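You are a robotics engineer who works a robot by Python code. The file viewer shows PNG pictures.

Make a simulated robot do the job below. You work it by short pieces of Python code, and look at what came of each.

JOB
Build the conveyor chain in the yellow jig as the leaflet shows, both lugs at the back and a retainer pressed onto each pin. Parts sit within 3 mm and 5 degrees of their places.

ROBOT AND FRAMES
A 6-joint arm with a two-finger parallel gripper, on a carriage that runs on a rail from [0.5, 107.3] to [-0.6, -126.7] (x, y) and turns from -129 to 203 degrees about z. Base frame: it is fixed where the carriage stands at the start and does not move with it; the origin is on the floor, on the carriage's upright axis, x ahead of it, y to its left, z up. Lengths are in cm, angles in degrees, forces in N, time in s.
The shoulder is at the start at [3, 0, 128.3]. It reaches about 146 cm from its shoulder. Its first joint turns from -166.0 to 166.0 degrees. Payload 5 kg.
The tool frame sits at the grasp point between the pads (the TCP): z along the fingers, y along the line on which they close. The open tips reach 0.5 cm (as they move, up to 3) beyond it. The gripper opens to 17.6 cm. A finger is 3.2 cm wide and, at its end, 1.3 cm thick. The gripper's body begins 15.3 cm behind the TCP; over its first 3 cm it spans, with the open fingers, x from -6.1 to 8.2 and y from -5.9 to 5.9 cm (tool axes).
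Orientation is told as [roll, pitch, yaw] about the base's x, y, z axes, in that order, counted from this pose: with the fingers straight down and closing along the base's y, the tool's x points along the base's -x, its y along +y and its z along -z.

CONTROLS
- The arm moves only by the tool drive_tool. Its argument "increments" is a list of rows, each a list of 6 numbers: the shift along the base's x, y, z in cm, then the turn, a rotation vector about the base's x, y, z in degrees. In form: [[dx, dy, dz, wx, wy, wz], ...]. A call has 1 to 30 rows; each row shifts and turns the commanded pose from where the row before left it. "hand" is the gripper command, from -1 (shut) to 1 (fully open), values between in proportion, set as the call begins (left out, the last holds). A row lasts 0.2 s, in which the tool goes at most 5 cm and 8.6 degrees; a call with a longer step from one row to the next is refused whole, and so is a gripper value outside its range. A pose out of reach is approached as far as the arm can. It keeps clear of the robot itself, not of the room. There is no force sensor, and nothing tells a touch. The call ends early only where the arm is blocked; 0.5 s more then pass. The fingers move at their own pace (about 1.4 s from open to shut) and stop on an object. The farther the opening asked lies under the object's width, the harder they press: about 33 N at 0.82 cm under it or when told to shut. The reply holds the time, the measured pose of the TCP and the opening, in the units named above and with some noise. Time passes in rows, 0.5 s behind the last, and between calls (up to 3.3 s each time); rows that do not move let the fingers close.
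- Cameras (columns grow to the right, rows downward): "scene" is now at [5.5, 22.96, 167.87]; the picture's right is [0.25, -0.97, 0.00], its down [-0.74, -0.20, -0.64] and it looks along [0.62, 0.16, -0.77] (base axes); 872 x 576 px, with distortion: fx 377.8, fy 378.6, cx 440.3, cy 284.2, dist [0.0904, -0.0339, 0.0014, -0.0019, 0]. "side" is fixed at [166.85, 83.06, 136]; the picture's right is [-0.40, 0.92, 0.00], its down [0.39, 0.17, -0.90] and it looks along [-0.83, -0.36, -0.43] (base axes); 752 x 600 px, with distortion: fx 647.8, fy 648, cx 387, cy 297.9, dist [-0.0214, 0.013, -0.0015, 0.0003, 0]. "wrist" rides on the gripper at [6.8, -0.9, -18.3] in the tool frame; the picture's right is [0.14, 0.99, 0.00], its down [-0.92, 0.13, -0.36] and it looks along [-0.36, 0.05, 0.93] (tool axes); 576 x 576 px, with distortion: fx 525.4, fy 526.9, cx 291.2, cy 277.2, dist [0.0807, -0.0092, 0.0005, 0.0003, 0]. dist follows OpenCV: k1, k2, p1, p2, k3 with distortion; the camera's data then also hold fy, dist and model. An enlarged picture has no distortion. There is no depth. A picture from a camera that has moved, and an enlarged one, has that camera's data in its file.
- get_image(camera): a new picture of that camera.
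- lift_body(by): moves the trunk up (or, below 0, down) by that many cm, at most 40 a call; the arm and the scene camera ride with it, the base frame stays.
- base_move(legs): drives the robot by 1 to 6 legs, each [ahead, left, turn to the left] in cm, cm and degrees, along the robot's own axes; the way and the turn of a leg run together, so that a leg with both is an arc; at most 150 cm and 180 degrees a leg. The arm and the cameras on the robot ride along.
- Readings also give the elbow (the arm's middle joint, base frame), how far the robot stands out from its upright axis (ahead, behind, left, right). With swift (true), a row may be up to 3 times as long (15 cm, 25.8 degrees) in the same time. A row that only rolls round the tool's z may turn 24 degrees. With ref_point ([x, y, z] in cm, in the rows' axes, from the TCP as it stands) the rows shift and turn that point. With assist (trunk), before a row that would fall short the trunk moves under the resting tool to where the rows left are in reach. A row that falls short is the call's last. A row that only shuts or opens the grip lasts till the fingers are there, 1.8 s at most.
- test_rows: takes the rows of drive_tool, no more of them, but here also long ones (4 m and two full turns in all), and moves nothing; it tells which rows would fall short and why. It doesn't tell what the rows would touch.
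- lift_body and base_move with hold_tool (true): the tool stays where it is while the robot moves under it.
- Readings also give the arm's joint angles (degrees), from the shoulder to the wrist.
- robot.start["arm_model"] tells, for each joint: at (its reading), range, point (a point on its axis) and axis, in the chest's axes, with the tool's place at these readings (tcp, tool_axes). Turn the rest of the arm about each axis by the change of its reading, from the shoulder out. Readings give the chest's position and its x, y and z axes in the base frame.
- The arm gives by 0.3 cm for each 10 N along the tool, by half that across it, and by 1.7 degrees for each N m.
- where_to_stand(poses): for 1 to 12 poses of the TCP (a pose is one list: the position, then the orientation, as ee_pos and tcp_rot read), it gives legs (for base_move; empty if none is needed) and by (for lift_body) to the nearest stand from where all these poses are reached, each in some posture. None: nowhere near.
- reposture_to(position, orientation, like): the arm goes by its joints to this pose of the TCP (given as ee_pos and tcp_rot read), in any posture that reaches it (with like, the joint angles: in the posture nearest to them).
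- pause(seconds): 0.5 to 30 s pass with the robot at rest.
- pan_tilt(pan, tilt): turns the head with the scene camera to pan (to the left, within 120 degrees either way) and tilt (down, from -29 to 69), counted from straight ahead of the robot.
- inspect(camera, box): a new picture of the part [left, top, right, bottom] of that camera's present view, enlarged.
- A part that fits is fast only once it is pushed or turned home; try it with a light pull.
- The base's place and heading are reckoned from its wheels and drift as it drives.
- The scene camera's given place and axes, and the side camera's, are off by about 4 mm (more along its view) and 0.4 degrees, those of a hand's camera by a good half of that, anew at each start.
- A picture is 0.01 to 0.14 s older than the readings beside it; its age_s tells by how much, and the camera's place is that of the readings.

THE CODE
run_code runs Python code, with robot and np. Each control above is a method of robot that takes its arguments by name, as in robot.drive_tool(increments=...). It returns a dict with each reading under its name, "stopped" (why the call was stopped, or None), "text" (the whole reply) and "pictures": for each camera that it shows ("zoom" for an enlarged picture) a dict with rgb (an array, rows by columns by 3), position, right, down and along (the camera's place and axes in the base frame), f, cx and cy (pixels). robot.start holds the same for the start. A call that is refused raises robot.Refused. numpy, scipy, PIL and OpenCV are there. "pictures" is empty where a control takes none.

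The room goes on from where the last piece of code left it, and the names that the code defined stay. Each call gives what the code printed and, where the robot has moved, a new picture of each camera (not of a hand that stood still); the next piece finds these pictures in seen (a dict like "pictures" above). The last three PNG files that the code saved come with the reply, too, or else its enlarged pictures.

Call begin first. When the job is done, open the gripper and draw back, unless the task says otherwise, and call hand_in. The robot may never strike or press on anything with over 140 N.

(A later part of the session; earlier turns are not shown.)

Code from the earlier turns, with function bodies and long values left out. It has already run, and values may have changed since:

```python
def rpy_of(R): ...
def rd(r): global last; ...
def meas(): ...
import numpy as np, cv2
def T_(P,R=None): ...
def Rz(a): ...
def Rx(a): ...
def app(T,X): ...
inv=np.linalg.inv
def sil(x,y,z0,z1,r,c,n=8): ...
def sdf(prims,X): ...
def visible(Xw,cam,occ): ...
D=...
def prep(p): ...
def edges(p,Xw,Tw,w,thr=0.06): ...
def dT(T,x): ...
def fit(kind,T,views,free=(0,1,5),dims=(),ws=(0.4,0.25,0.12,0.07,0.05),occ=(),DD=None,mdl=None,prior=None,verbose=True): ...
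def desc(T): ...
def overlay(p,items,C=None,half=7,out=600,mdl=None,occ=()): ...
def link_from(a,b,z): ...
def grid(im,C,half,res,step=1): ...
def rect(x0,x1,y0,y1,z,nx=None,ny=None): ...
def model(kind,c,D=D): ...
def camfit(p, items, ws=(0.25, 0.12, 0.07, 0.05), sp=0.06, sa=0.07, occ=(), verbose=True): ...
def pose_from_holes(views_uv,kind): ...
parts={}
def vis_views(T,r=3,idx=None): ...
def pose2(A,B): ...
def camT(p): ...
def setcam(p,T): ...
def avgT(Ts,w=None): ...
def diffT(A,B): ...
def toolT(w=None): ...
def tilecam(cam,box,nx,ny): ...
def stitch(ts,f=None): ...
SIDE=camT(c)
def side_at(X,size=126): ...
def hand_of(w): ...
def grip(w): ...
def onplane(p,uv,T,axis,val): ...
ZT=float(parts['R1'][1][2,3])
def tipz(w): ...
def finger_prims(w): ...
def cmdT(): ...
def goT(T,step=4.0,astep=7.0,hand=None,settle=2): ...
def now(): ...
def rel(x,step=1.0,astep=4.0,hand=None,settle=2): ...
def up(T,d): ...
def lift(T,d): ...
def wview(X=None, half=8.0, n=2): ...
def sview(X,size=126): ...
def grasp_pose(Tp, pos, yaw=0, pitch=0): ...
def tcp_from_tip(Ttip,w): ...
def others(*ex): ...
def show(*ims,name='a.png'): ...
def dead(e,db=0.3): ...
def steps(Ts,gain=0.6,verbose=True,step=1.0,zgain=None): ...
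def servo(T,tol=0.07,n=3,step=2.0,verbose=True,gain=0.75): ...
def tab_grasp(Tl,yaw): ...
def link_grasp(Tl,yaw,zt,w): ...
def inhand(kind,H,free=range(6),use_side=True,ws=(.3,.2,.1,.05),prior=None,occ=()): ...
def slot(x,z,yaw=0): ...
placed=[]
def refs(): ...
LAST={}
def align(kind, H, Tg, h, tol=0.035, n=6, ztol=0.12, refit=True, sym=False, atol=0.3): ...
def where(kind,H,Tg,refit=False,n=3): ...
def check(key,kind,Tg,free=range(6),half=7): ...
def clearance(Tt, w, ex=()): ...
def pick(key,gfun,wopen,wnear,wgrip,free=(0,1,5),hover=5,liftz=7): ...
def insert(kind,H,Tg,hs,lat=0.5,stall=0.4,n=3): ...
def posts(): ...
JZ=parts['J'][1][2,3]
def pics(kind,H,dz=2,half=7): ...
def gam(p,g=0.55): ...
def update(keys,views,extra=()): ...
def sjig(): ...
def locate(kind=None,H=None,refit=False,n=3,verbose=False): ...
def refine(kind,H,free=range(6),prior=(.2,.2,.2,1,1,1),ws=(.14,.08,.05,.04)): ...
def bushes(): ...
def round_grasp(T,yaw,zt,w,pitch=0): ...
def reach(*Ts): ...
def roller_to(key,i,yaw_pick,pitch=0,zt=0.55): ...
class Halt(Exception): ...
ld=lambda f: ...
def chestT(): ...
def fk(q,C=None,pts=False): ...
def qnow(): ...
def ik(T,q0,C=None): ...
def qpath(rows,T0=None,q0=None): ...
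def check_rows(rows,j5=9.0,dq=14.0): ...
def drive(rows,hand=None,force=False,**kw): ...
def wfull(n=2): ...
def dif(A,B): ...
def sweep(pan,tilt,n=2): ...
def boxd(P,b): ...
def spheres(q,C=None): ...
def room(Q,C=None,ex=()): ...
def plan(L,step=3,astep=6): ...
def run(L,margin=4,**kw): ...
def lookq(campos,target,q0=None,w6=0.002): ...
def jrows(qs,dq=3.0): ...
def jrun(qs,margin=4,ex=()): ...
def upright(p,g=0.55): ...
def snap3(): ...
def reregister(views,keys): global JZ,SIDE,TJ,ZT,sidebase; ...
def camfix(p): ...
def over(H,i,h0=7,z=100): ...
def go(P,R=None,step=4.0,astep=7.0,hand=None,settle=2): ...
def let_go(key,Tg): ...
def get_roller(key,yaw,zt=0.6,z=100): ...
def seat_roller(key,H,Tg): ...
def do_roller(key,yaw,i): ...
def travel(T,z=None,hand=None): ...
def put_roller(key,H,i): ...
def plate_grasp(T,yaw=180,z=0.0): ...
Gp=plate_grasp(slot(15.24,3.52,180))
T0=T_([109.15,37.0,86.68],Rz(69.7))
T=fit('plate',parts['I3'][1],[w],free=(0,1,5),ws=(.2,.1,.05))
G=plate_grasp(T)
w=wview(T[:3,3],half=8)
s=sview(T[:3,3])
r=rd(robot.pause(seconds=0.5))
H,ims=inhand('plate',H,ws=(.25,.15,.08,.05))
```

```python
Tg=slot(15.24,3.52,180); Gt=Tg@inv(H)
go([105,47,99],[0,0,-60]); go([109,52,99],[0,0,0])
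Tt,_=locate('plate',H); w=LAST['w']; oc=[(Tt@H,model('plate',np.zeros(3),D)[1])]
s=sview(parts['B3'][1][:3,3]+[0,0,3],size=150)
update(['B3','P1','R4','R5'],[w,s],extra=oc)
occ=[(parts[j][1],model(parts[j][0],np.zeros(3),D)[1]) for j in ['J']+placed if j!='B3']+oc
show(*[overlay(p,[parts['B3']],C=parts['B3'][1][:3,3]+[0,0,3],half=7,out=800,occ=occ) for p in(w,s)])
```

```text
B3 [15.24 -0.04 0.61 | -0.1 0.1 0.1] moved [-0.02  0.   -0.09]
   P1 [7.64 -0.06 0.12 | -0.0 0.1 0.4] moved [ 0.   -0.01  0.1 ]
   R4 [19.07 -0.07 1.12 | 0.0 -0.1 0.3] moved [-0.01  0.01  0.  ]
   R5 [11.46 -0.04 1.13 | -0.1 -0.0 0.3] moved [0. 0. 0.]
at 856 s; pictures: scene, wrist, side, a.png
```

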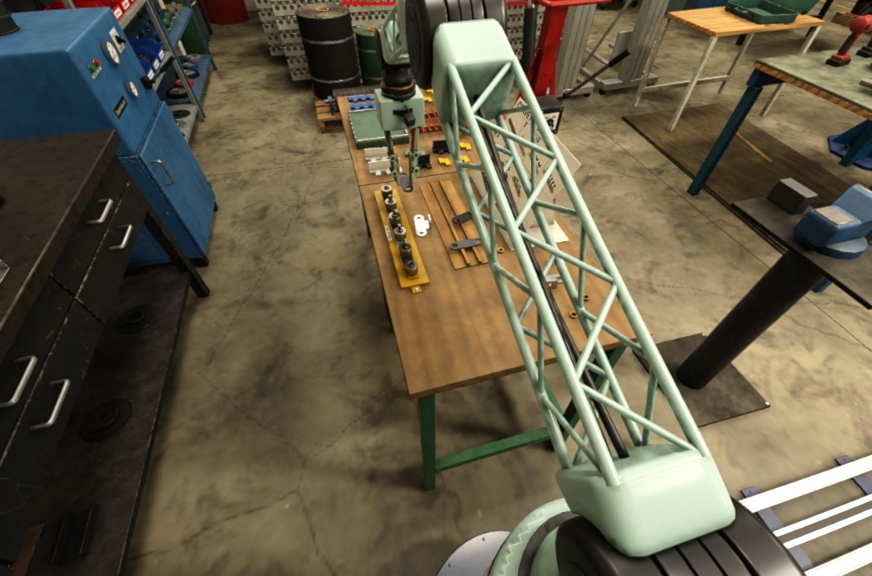

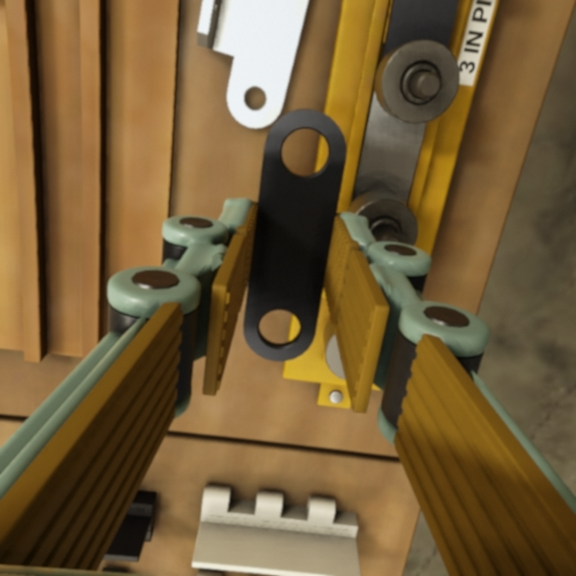

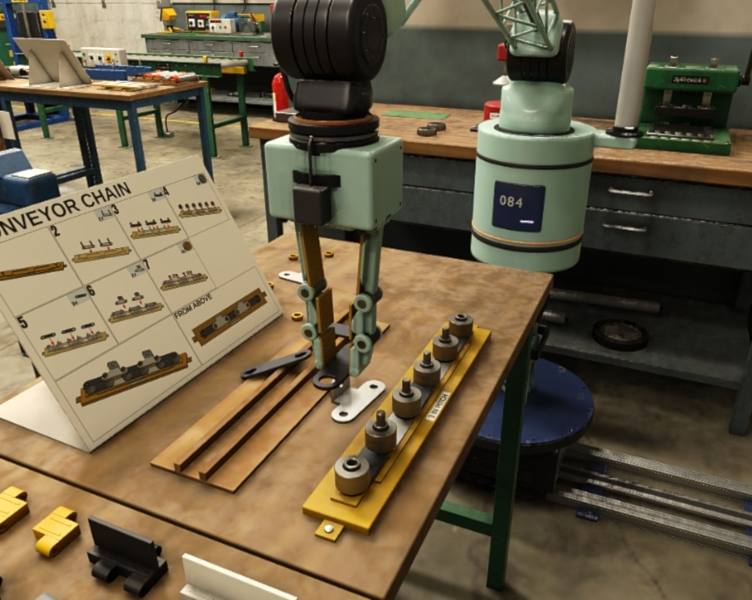

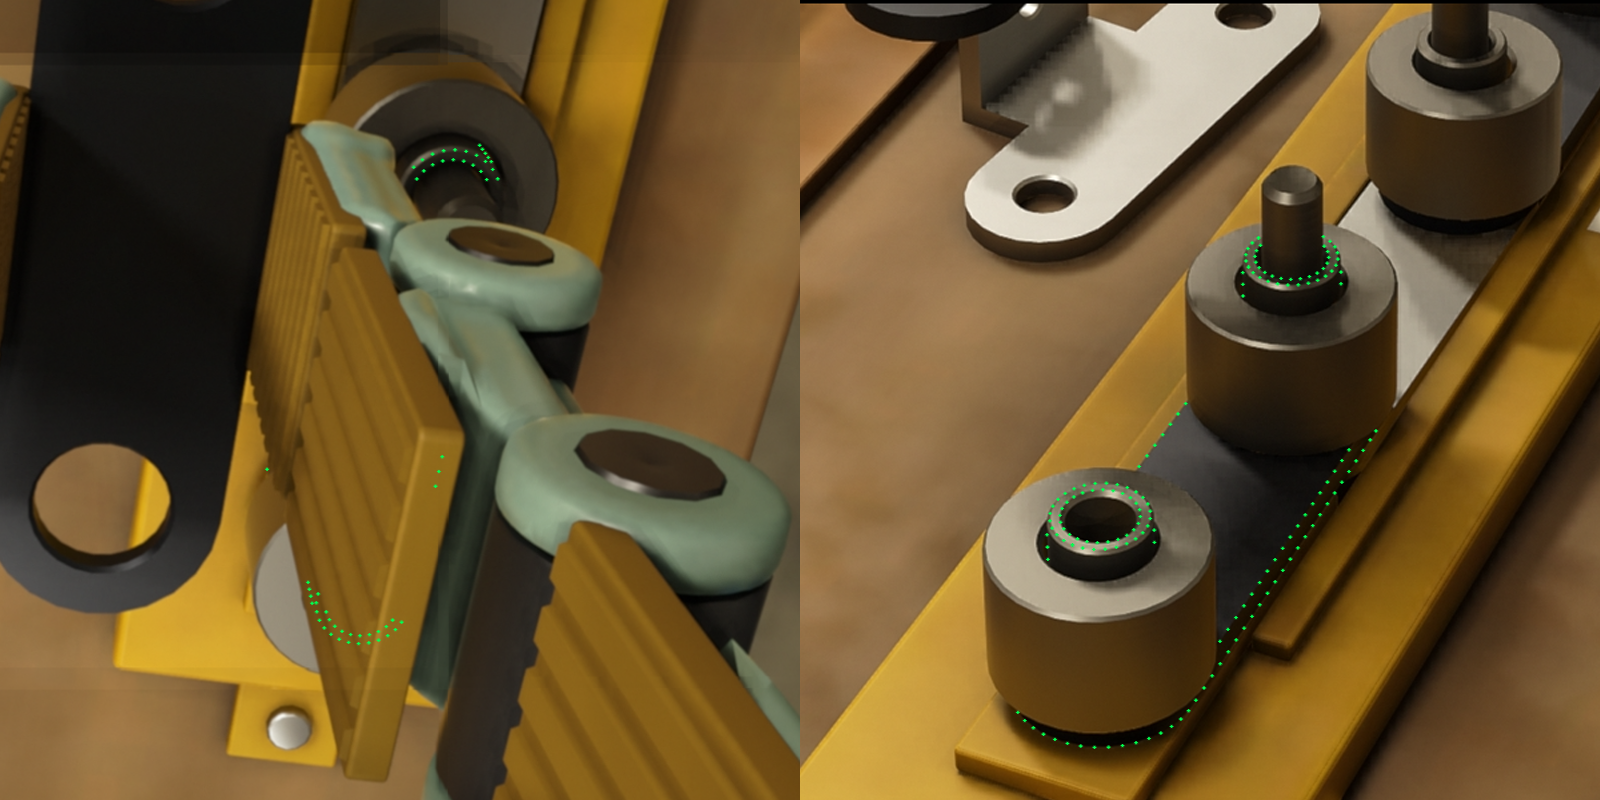

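```python
def plate_place(bk):
    B=parts[bk][1]; return T_([B[0,3],B[1,3],JZ+3.52],Rz(np.degrees(np.arctan2(B[1,0],B[0,0]))+180))
Tg=plate_place('B3'); Gt=Tg@inv(H)
goT(lift(Gt,5),step=2); servo(lift(Gt,5),n=1); print(qnow())
H=refine('plate',H); Gt=Tg@inv(H)
steps([lift(Gt,d) for d in(3.2,2.6)],verbose=False)
H=align('plate',H,Tg,2.6,tol=0.12,n=3,refit=False,ztol=0.2,atol=0.5)
show(*pics('plate',H,dz=-1,half=7))
```

```text
servo 1 err [-0.07 -0.02  0.05  0.02 -0.07  0.2 ] bias [ 0.12  0.04 -0.1  -0.02  0.07 -0.23]
[-3.7 73.5 29.8  0.1 76.8  3.1]
plate [113.47 57.25 94.51 | -0.2 0.1 179.9] n [154, 116] med 0.008 {}
in hand [0.01 0.03 3.02 | -180.0 -0.1 0.0] -> [0.01 0.04 3.03 | 179.8 -0.1 0.1] 3.21 vis-read [ 0.04  0.02 -0.02]
  align 0 err [ 0.05 -0.04  0.06  0.26 -0.12  0.12] vis-read [ 0.01 -0.01 -0.07]
at 859 s; pictures: scene, wrist, side, a.png
```

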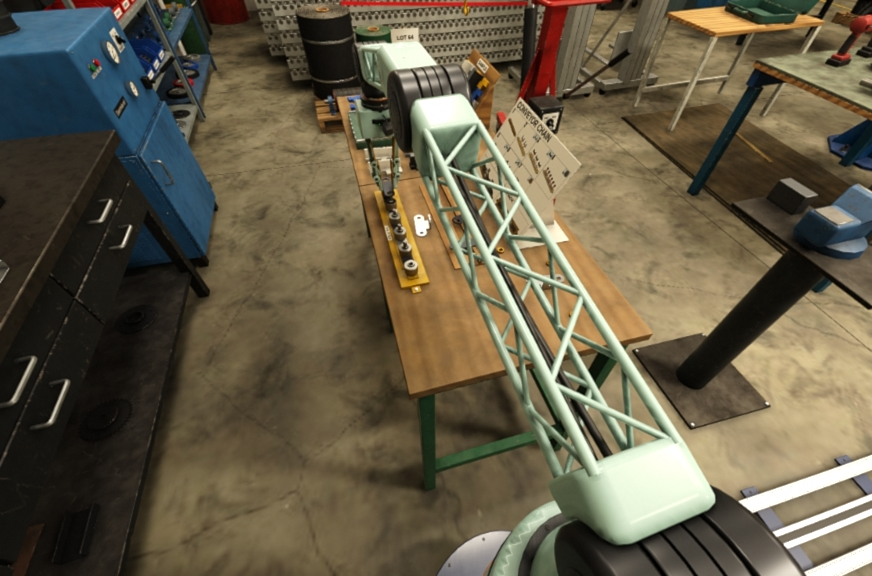

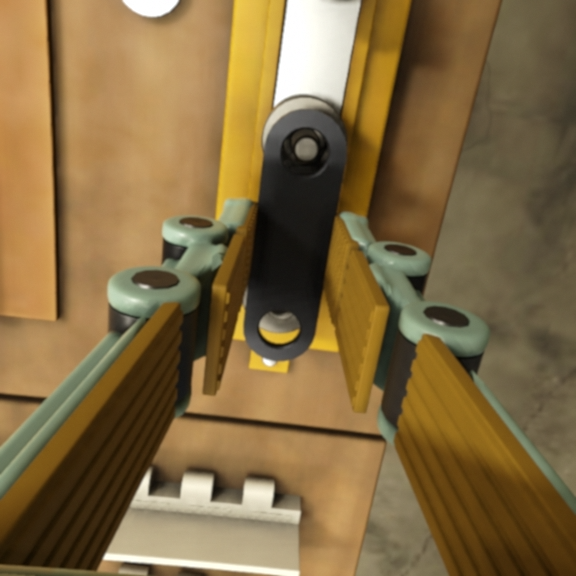

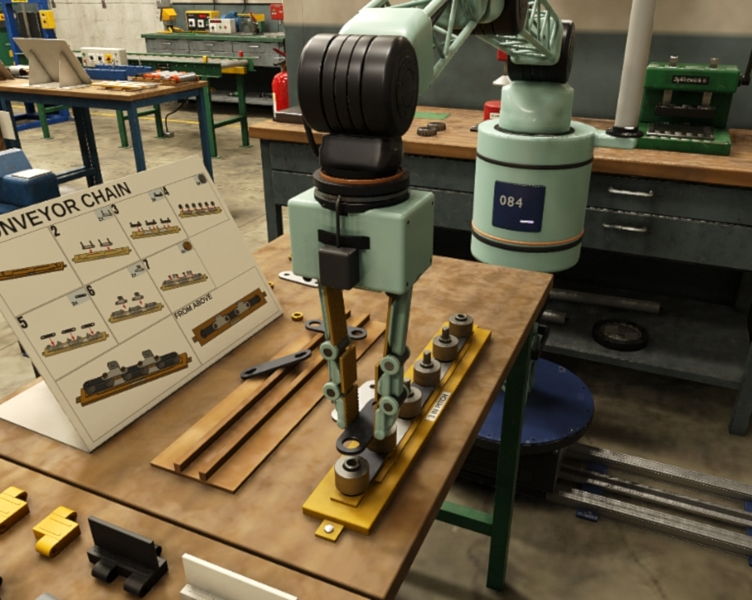

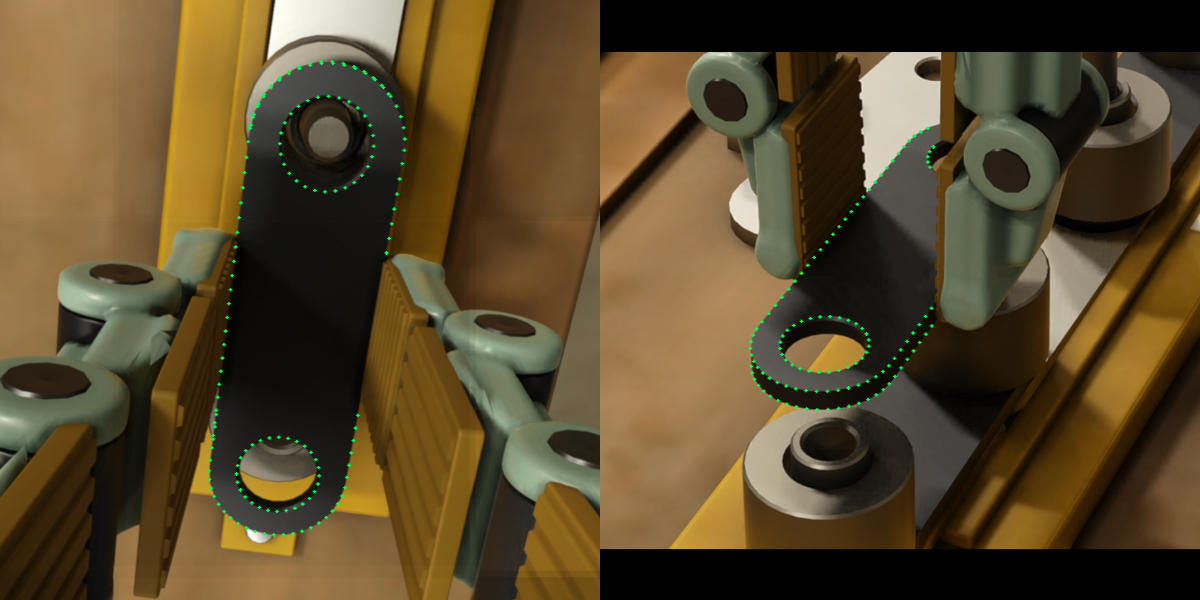

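```python
Tt,_=locate('plate',H); e=diffT(lift(Tg,0.85),Tt@H); rel([0.5*e[0],0.5*e[1],e[2]],step=0.5)
H=align('plate',H,Tg,0.8,tol=0.04,n=6,refit=False,ztol=0.12,atol=0.3)
show(*pics('plate',H,dz=0,half=6))
```

```text
align 0 err [-0.05  0.01  0.01  0.21  0.04  0.14] vis-read [ 0.07 -0.02 -0.12]
  align 1 err [-0.01  0.    0.02  0.21 -0.02  0.14] vis-read [ 0.11 -0.03 -0.13]
at 862 s; pictures: scene, wrist, side, a.png
```

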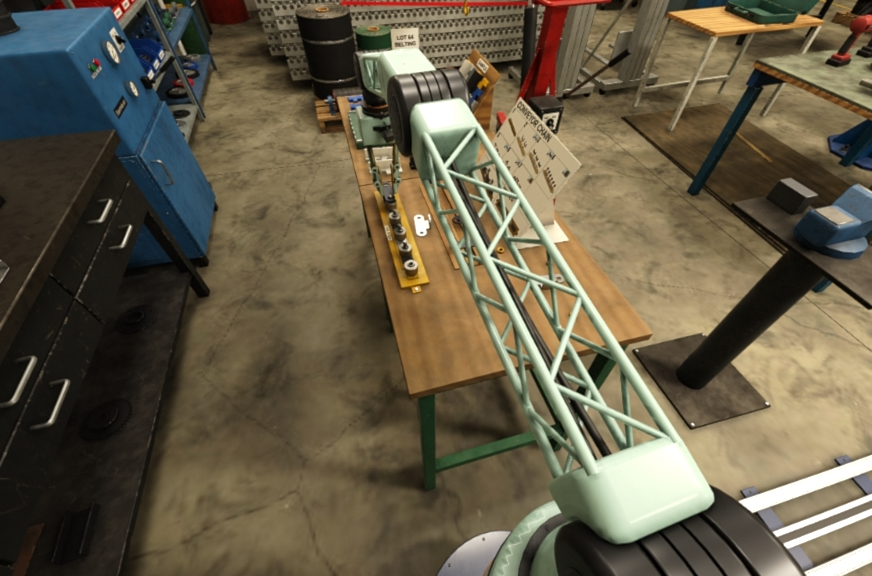

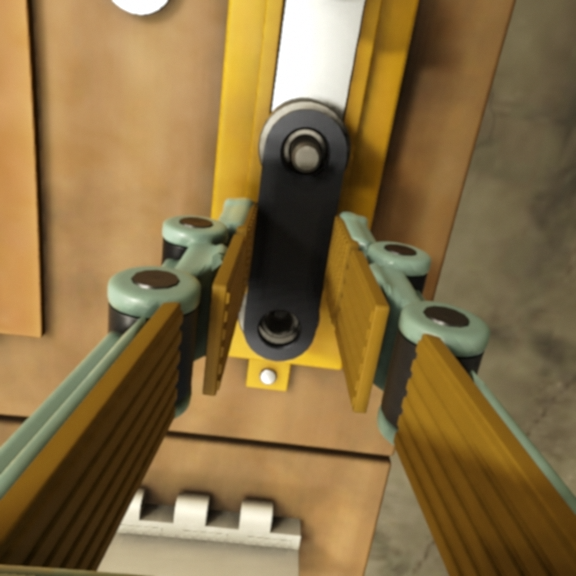

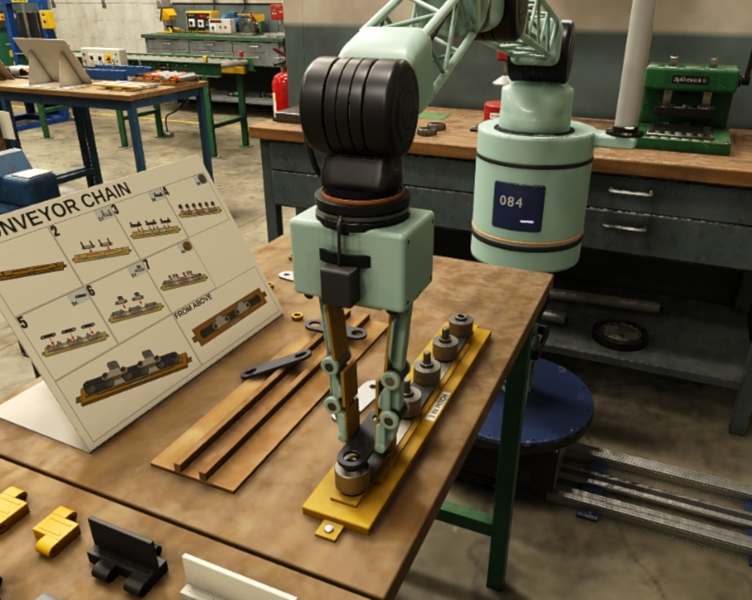

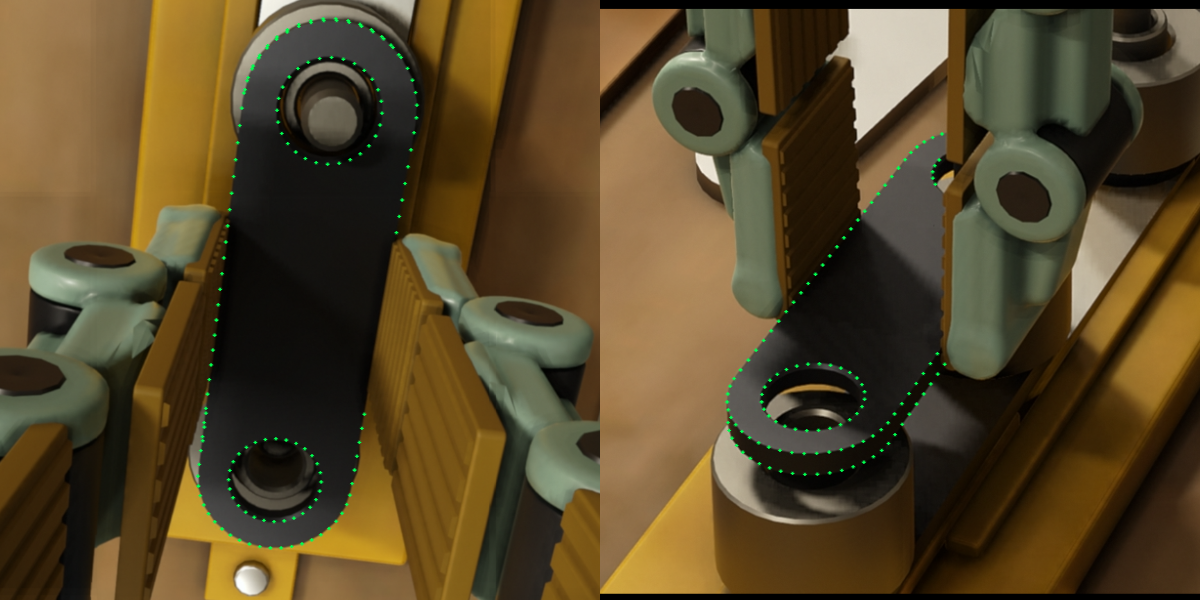

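```python
ok,e=insert('plate',H,Tg,[0.4,0.15,0.02],stall=0.25); print(ok,e)
H2=refine('plate',H)
show(*pics('plate',H,dz=0,half=6))
```

```text
insert 0.4 part-place [ 0.05 -0.03  0.45  0.27 -0.04  0.09] push 0.05
  insert 0.15 part-place [ 0.04 -0.02  0.11  0.25 -0.09  0.12] push 0.01
  insert 0.02 part-place [ 0.04 -0.02  0.03  0.24 -0.05  0.12] push 0.02
True [ 0.04 -0.02  0.03  0.24 -0.05  0.12]
plate [113.54 57.22 89.53 | -0.2 -0.0 179.9] n [169, 112] med 0.007 {}
in hand [0.01 0.04 3.03 | 179.8 -0.1 0.1] -> [0.03 0.04 2.99 | 179.8 -0.0 0.0] 3.21 vis-read [ 0.01  0.   -0.02]
at 864 s; pictures: scene, wrist, side, a.png
```

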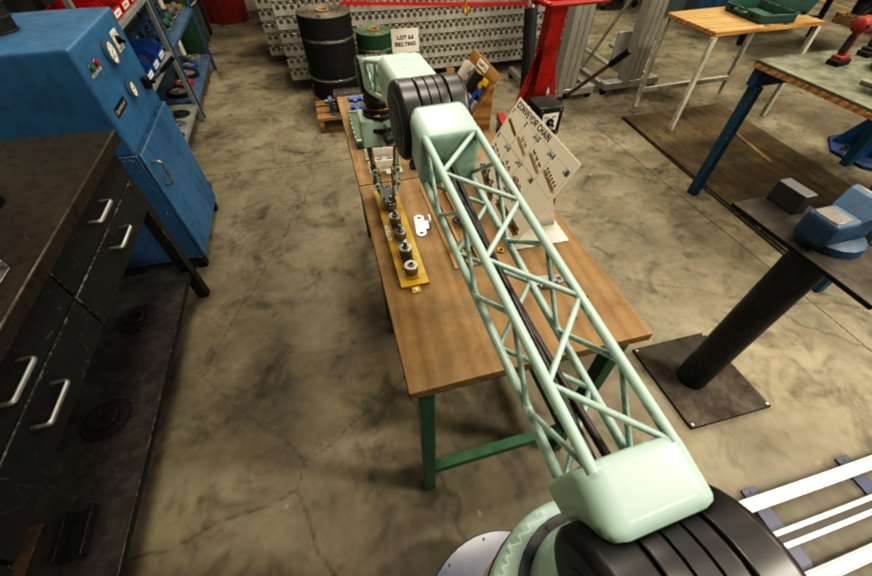

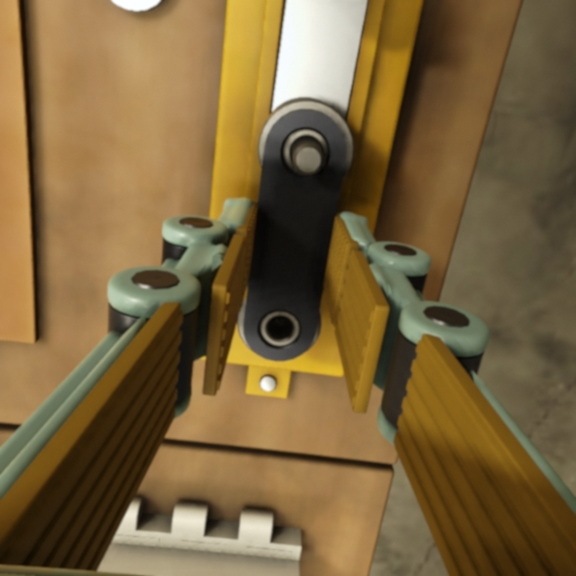

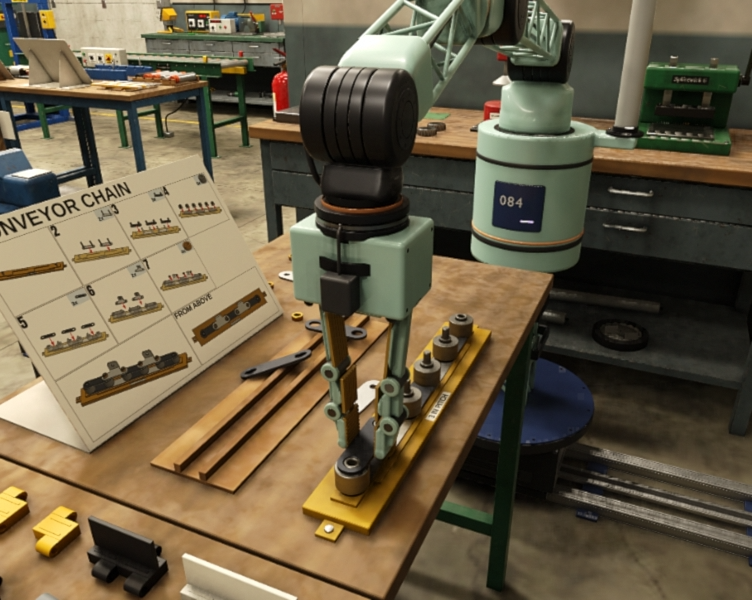

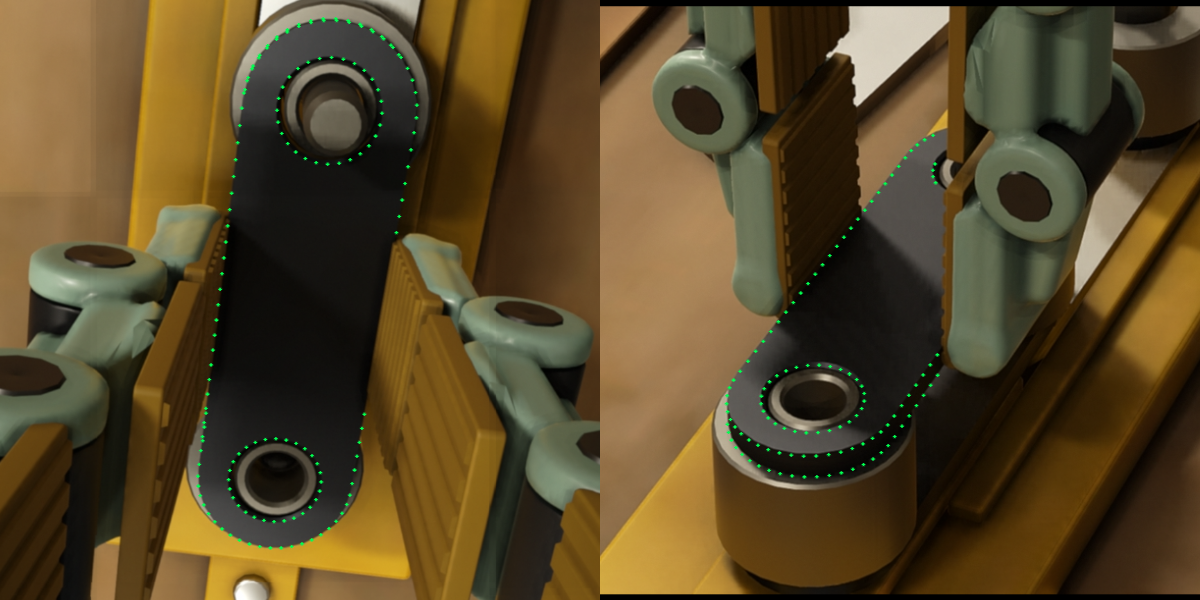

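```python
grip(3.7); grip(5.0); rel([0,0,6],step=1.5)
ims=check('I3','plate',Tg)
G=plate_grasp(parts['I2'][1]); print(rpy_of(G[:3,:3]),G[:3,2],ik(G,qnow()))
go([103,45,100],[0,0,-30]); travel(up(G,7),z=99); servo(up(G,7),n=1)
w=wview(parts['I2'][1][:3,3],half=9); s=sview(parts['I2'][1][:3,3])
T=fit('plate',parts['I2'][1],[w,s],free=range(6),ws=(.25,.12,.06,.05)); Tw=fit('plate',T,[w],free=range(6),ws=(.12,.06,.05)); Ts=fit('plate',T,[s],free=range(6),ws=(.12,.06,.05))
show(ims[1],overlay(w,[('plate',T)],half=7),overlay(s,[('plate',T)],half=7))
```

```text
plate [113.54 57.21 89.50 | 0.2 -0.0 179.9] n [187, 184] med 0.006 {}
I3 in jig frame [15.27 -0.07 3.53 | 0.2 0.0 -179.8] vs place [ 0.03 -0.03 -0.   -0.21  0.01  0.11]
[ 10.2   14.97 -55.29] [ 0.    0.31 -0.95] (array([15.08, 63.75, 66.32, 20.89, 56.75, 28.29]), np.float64(1.6847345705173211e-06))
servo 1 err [-0.01 -0.06  0.08  0.11 -0.29  0.13] bias [ 0.1  -0.02 -0.17 -0.14  0.37 -0.13]
plate [98.72 35.68 86.45 | -10.0 -14.8 124.8] n [190, 193] med 0.009 {}
plate [98.71 35.66 86.51 | -9.5 -15.2 124.9] n [190] med 0.006 {}
plate [98.67 35.71 86.45 | -10.0 -15.1 124.5] n [194] med 0.004 {}
at 872 s; pictures: scene, wrist, side, a.png
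```

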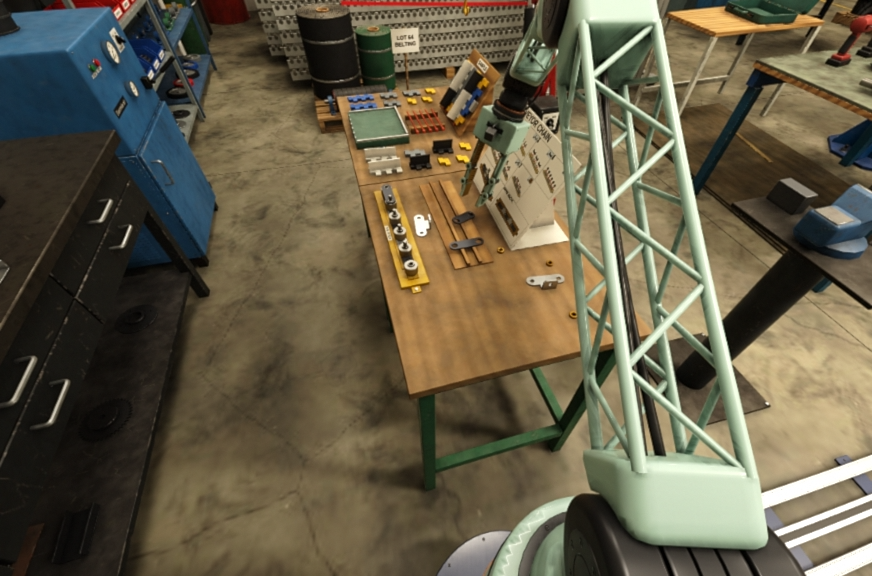

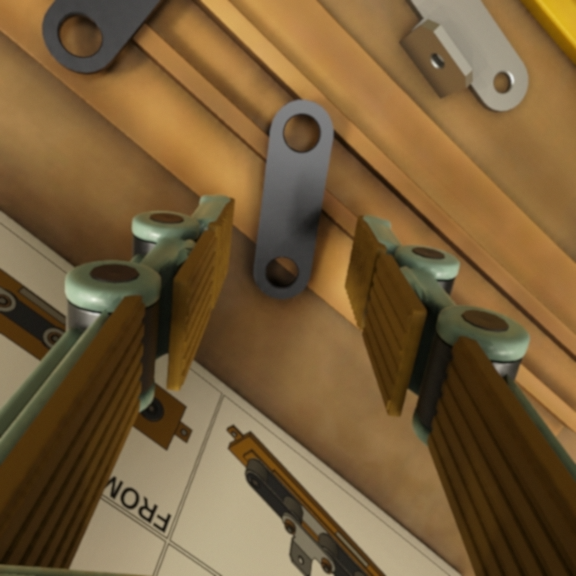

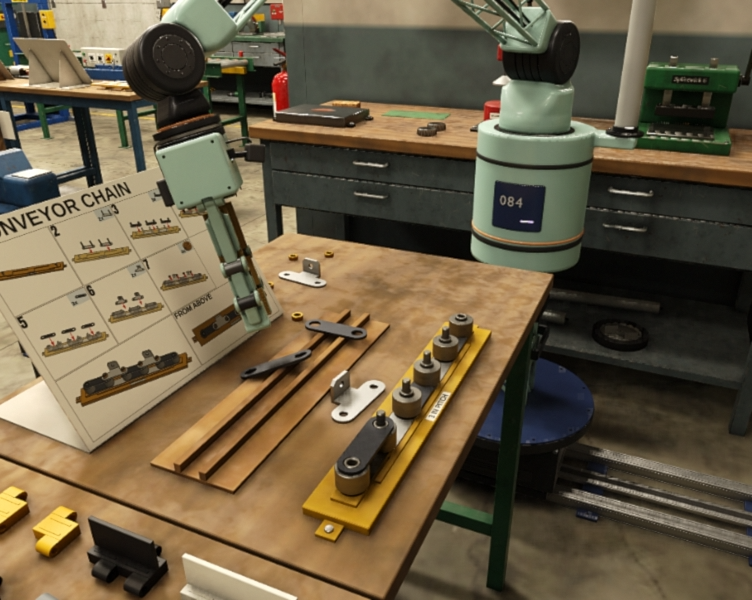

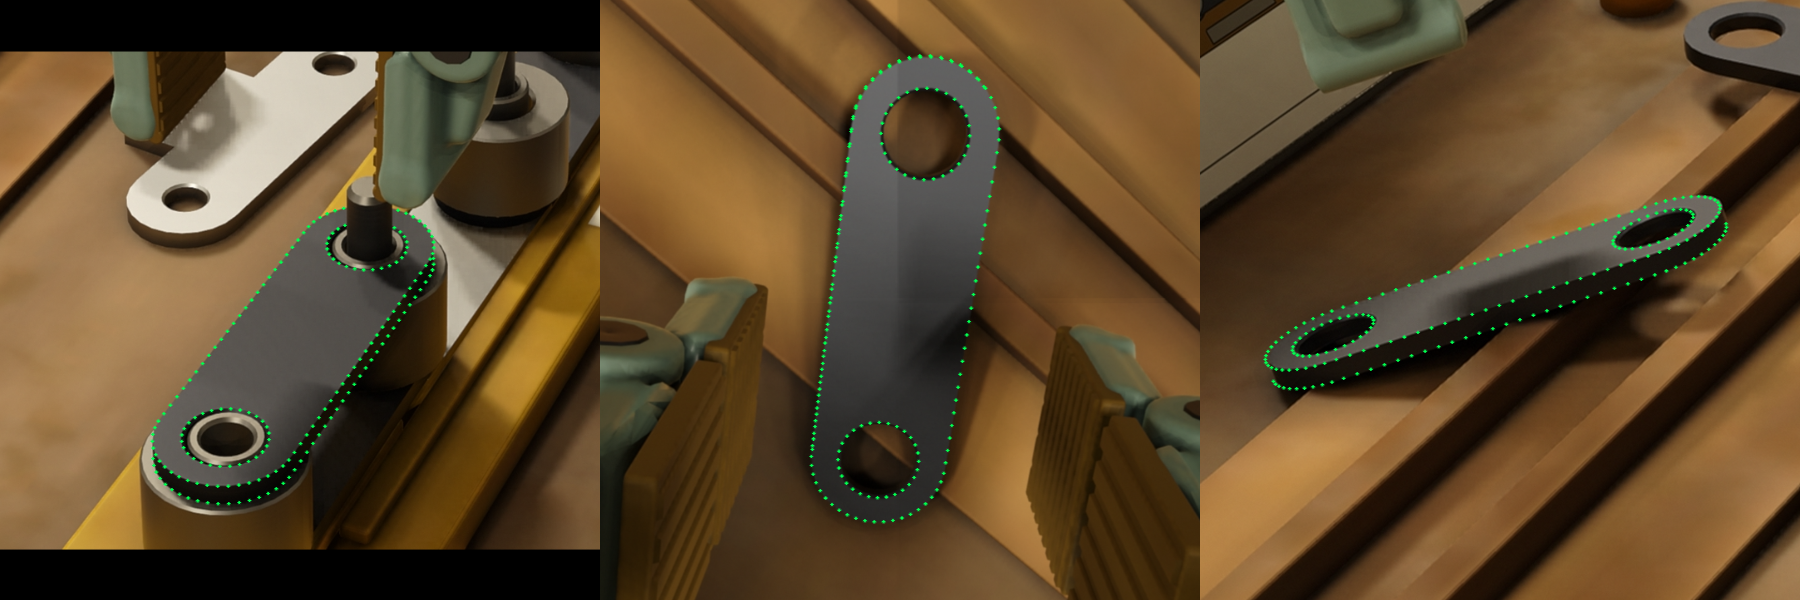

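```python
def ray_of(p,uv):
    K=np.array([[p['f'],0,p['cx']],[0,p.get('fy',p['f']),p['cy']],[0,0,1.]])
    x=cv2.undistortPoints(np.array([[uv]],float),K,np.array(p.get('dist',[0]*5),float))[0,0]
    d=np.array(p['right'])*x[0]+np.array(p['down'])*x[1]+np.array(p['along']); return np.array(p['position'],float),d/np.linalg.norm(d)
def tri2(rs):
    A=sum(np.eye(3)-np.outer(d,d) for o,d in rs); b=sum((np.eye(3)-np.outer(d,d))@o for o,d in rs); X=np.linalg.solve(A,b)
    return X,[np.linalg.norm(np.cross(X-o,d)) for o,d in rs]
sd=setcam(seen['side'],SIDE); sc=seen['scene']
c1=tri2([ray_of(sd,(282,317)),ray_of(sc,(513,250))]); c2=tri2([ray_of(sd,(197,156)),ray_of(sc,(582,163))]); print(c1,c2)
o,d=ray_of(sd,(91,450)); c3=o+d*(ZT-o[2])/d[2]; o,d=ray_of(sd,(282,317)); c1b=o+d*(ZT-o[2])/d[2]; print(c3,c1b)
nL=np.cross(c3-c1b,c2[0]-c1b); nL/=np.linalg.norm(nL); nL*=np.sign(nL[1]); print(nL); LEAF=(c1b,nL,c2[0])
def leafclear(Tt):
    P=np.array([[x,y,z] for x in(-6.1,8.2) for y in(-7,7) for z in(-15.3,-25)]+[[11,y,z] for y in(-3,2) for z in(-17,-23)]+[[x,y,z] for x in(-6,6) for y in(-6,6) for z in(-30,-38)]+[[x,y,z] for x in(-2,2) for y in(-6,6) for z in(3,-5)])
    X=app(Tt,P); return np.round(np.sort((X-LEAF[0])@LEAF[1])[:3],1)
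G=plate_grasp(T); print('now',leafclear(now()),'grasp',leafclear(G))
```

```text
(array([81.86, 26.16, 84.59]), [np.float64(0.06494660964409499), np.float64(0.06494660964409389)]) (array([ 81.51,  11.73, 111.2 ]), [np.float64(0.12793733644657126), np.float64(0.1279373364465872)])
[122.79  24.    84.91] [82.34 26.43 84.91]
[0.05 0.87 0.49]
now [5.6 5.9 7.4] grasp [4.4 4.6 6.2]
at 872 s; pictures: none, as the robot has not moved
```

```python
parts['I2'][1]=T
steps([up(G,d) for d in (4,2.5)],verbose=False)
w=wview(T[:3,3],half=8); T=fit('plate',T,[w],free=range(6),ws=(.15,.08,.05),prior=[.1,.1,.1,.2,.2,.5]); G=plate_grasp(T)
steps([up(G,d) for d in (1.0,0.4,0.03)])
w=wview(T[:3,3],half=8); s=sview(T[:3,3]); T2=fit('plate',T,[w],free=range(6),ws=(.1,.05),prior=[.1,.1,.1,.2,.2,.5]); print('in tool',desc(inv(now())@T2))
show(overlay(w,[('plate',T)],half=6),overlay(s,[('plate',T)],half=5))
```

```text
plate [98.68 35.70 86.37 | -10.1 -14.9 124.8] n [166] med 0.005 {}
  step 90.15 err [ 0.04 -0.15  0.07 -0.16 -0.04  0.01] bias [ 0.1  -0.09 -0.18  0.12  0.03 -0.16]
  step 89.58 err [-0.06 -0.15 -0.03 -0.14 -0.05 -0.01] bias [ 0.17 -0.01 -0.13  0.1   0.04 -0.15]
  step 89.23 err [-0.04  0.05  0.1  -0.11 -0.14 -0.13] bias [ 0.19 -0.12 -0.24  0.07  0.13 -0.02]
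plate [98.62 35.71 86.43 | -10.1 -15.0 124.8] n [167] med 0.005 {}
in tool [-0.03 -0.06 3.03 | 180.0 0.3 0.0]
at 877 s; pictures: scene, wrist, side, a.png
```

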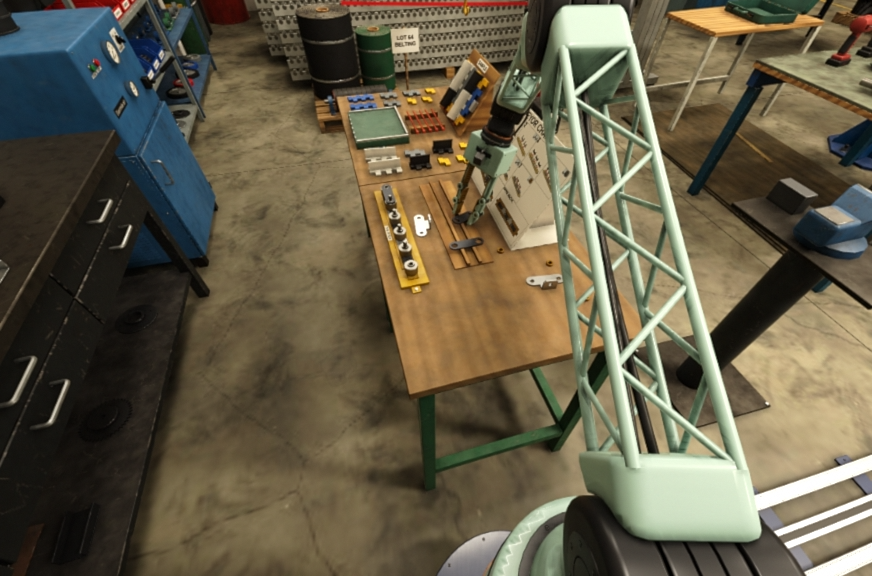

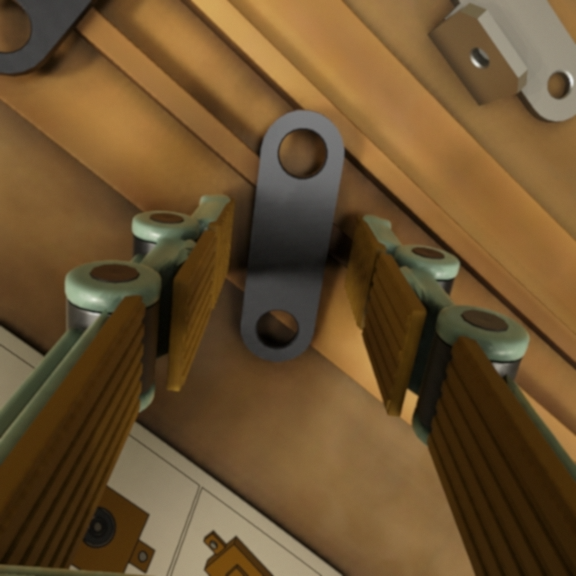

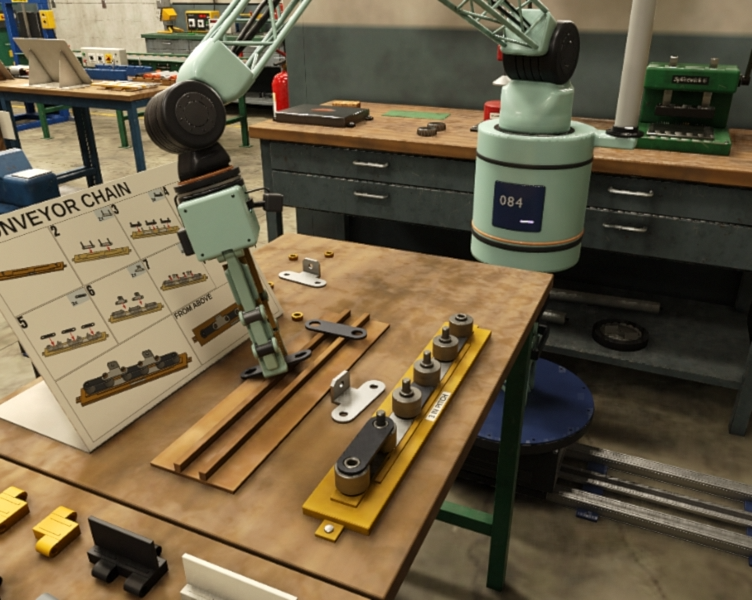

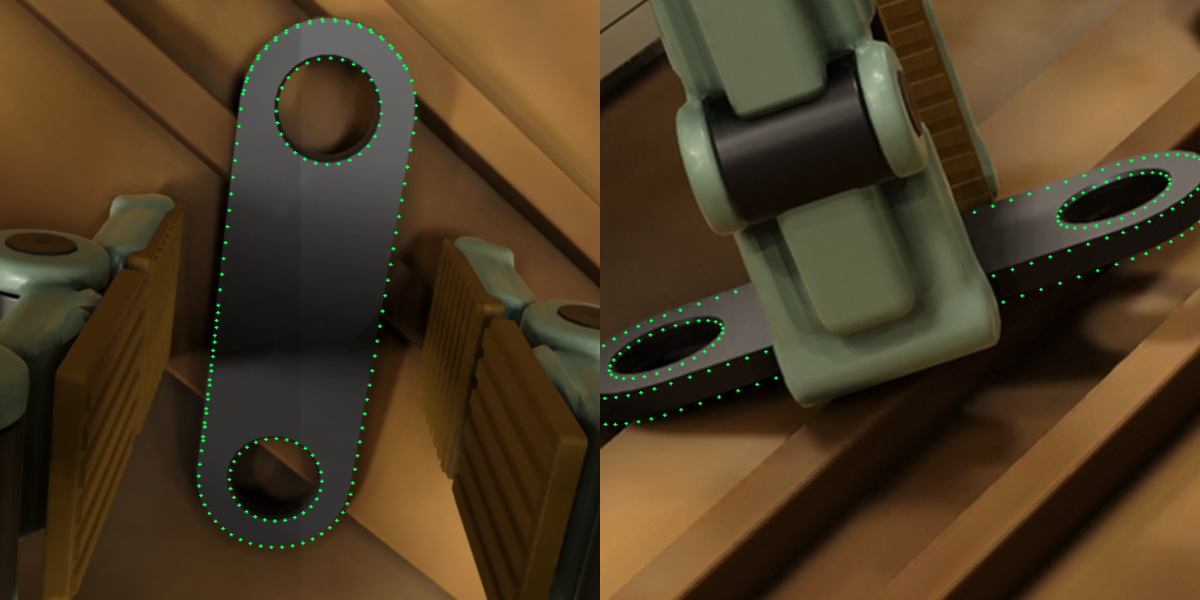

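```python
grip(3.6); grip(2.2); r=rd(robot.pause(seconds=0.5)); print(r['grip_width'])
assert abs(r['grip_width']-3.2)<0.15
H=inv(now())@T2
rel([0,0,1.5],step=0.5,settle=0); rel([0,1,6],step=1.5)
H,ims=inhand('plate',H,ws=(.25,.15,.08,.05)); show(*ims)
```

```text
3.2
plate [98.65 36.75 93.76 | -9.7 -15.0 124.7] n [178, 162] med 0.006 {}
in hand [-0.04 -0.12 3.08 | -179.9 0.3 0.0] -> [-0.03 0.03 3.06 | -179.9 0.1 0.1] 3.2
at 882 s; pictures: scene, wrist, side, a.png
```

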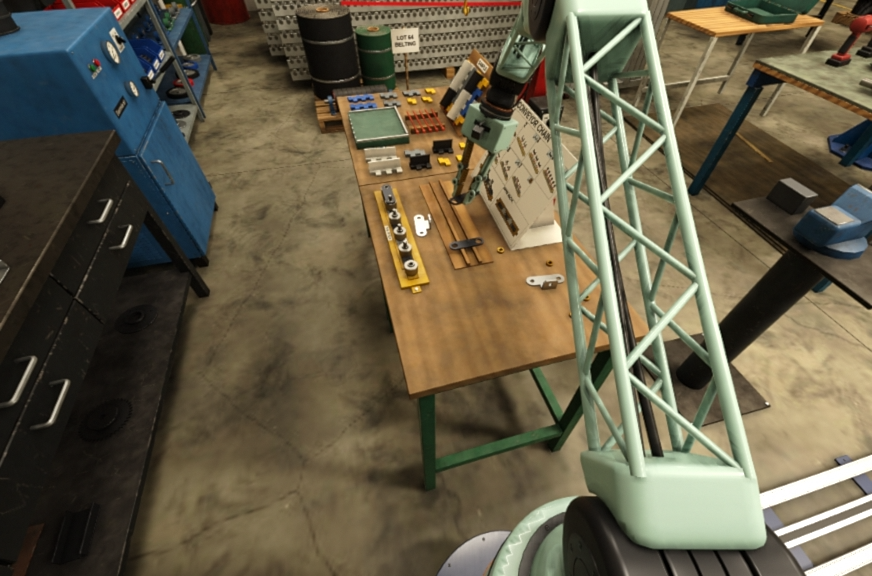

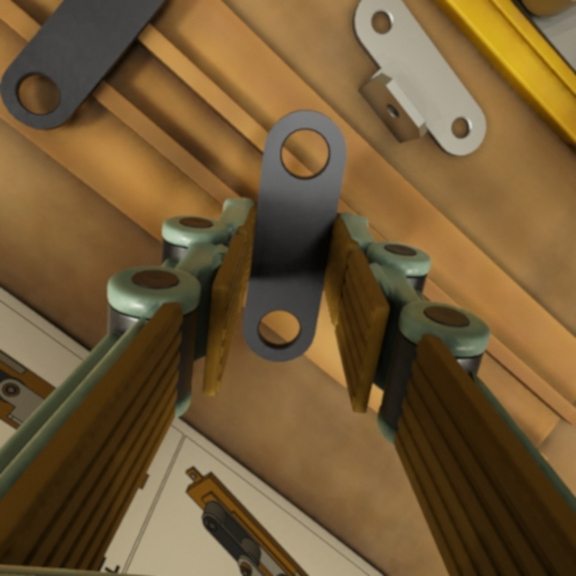

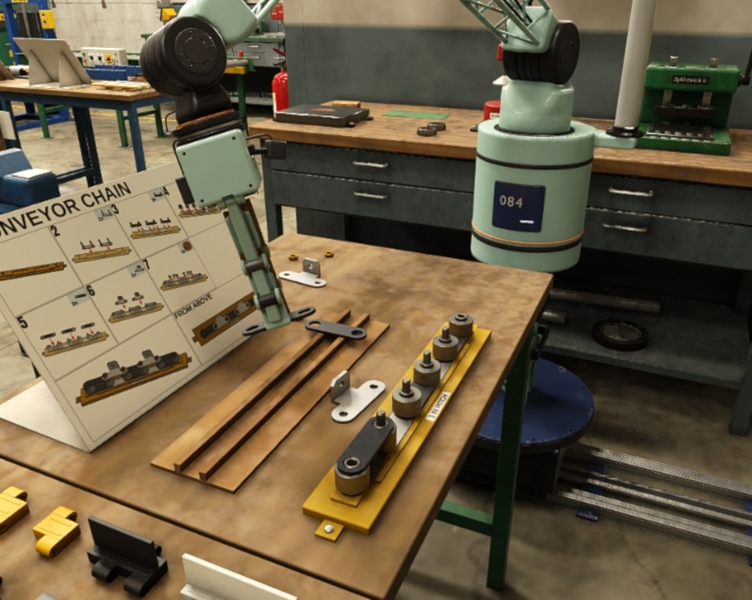

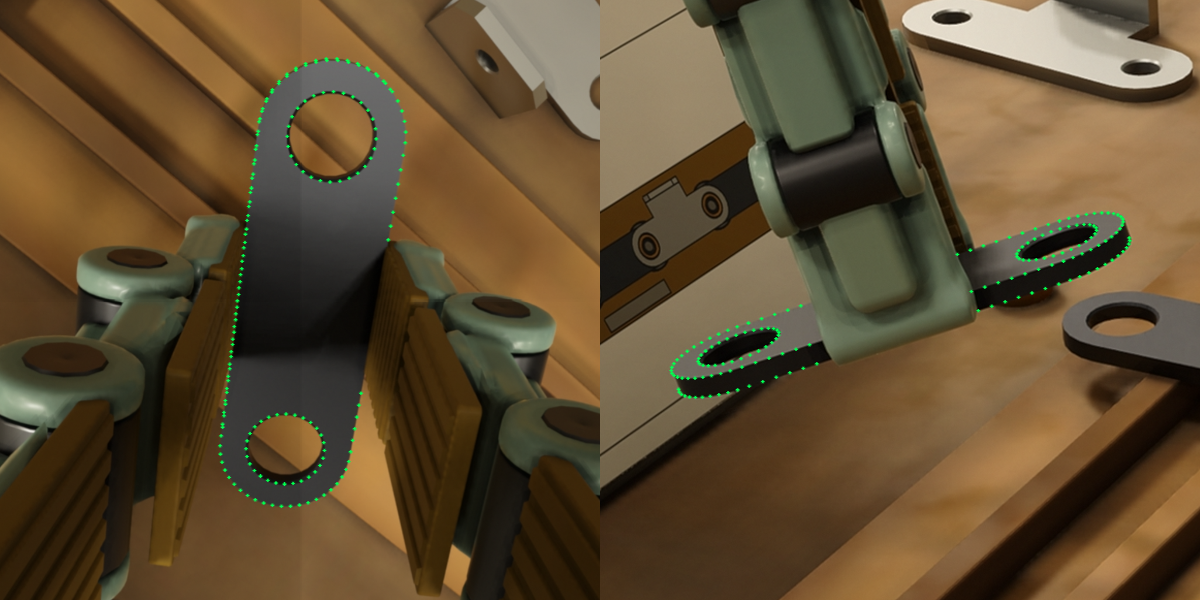

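```python
def plate_over(H,bk,others):
    B=parts[bk][1]
    go([B[0,3]-3,B[1,3]-0.0,103],[0,0,0],step=3,astep=5)
    Tt,_=locate('plate',H); w=LAST['w']; oc=[(Tt@H,model('plate',np.zeros(3),D)[1])]
    s=sview(B[:3,3]+[0,0,3],size=150)
    update([bk]+others,[w,s],extra=oc)
    Tg=plate_place(bk); Gt=Tg@inv(H)
    goT(lift(Gt,5),step=2); servo(lift(Gt,5),n=1)
    H=refine('plate',H); Gt=Tg@inv(H)
    steps([lift(Gt,d) for d in(3.2,2.6)],verbose=False)
    H=align('plate',H,Tg,2.6,tol=0.12,n=3,refit=False,ztol=0.2,atol=0.5)
    Tt,_=locate('plate',H); e=diffT(lift(Tg,0.85),Tt@H); assert np.abs(e[:2]).max()<0.2
    rel([0.5*e[0],0.5*e[1],e[2]],step=0.5)
    H=align('plate',H,Tg,0.8,tol=0.04,n=6,refit=False,ztol=0.12,atol=0.3)
    return H,Tg
go([97,46,100],[0,0,-40],step=2,astep=4)
H,Tg=plate_over(H,'B2',['R2','R3'])
show(*pics('plate',H,dz=0,half=6))
```

```text
B2 [-0.01 0.06 0.62 | 0.0 0.0 0.7] moved [-0.01 -0.01  0.09]
   R2 [-3.87 0.05 1.14 | 0.2 0.1 0.3] moved [-0.02  0.    0.  ]
   R3 [3.76 0.15 1.13 | 0.1 -0.1 0.3] moved [-0.01 -0.01  0.  ]
servo 1 err [-0.1  -0.07  0.01  0.02  0.19  0.14] bias [ 0.09 -0.06 -0.11 -0.02 -0.19 -0.17]
plate [98.20 57.38 94.55 | -0.3 -0.2 -179.5] n [158, 124] med 0.006 {}
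in hand [-0.03 0.03 3.06 | -179.9 0.1 0.1] -> [-0.02 0.04 3.02 | 179.9 0.1 0.1] 3.2 vis-read [0.06 0.01 0.  ]
  align 0 err [ 0.02  0.07 -0.06  0.28  0.15  0.13] vis-read [ 0.07  0.03 -0.03]
  align 0 err [0.04 0.08 0.02 0.26 0.09 0.13] vis-read [ 0.05  0.06 -0.08]
  align 1 err [-0.01 -0.02 -0.    0.29  0.15  0.11] vis-read [ 0.03 -0.03 -0.03]
at 892 s; pictures: scene, wrist, side, a.png
```

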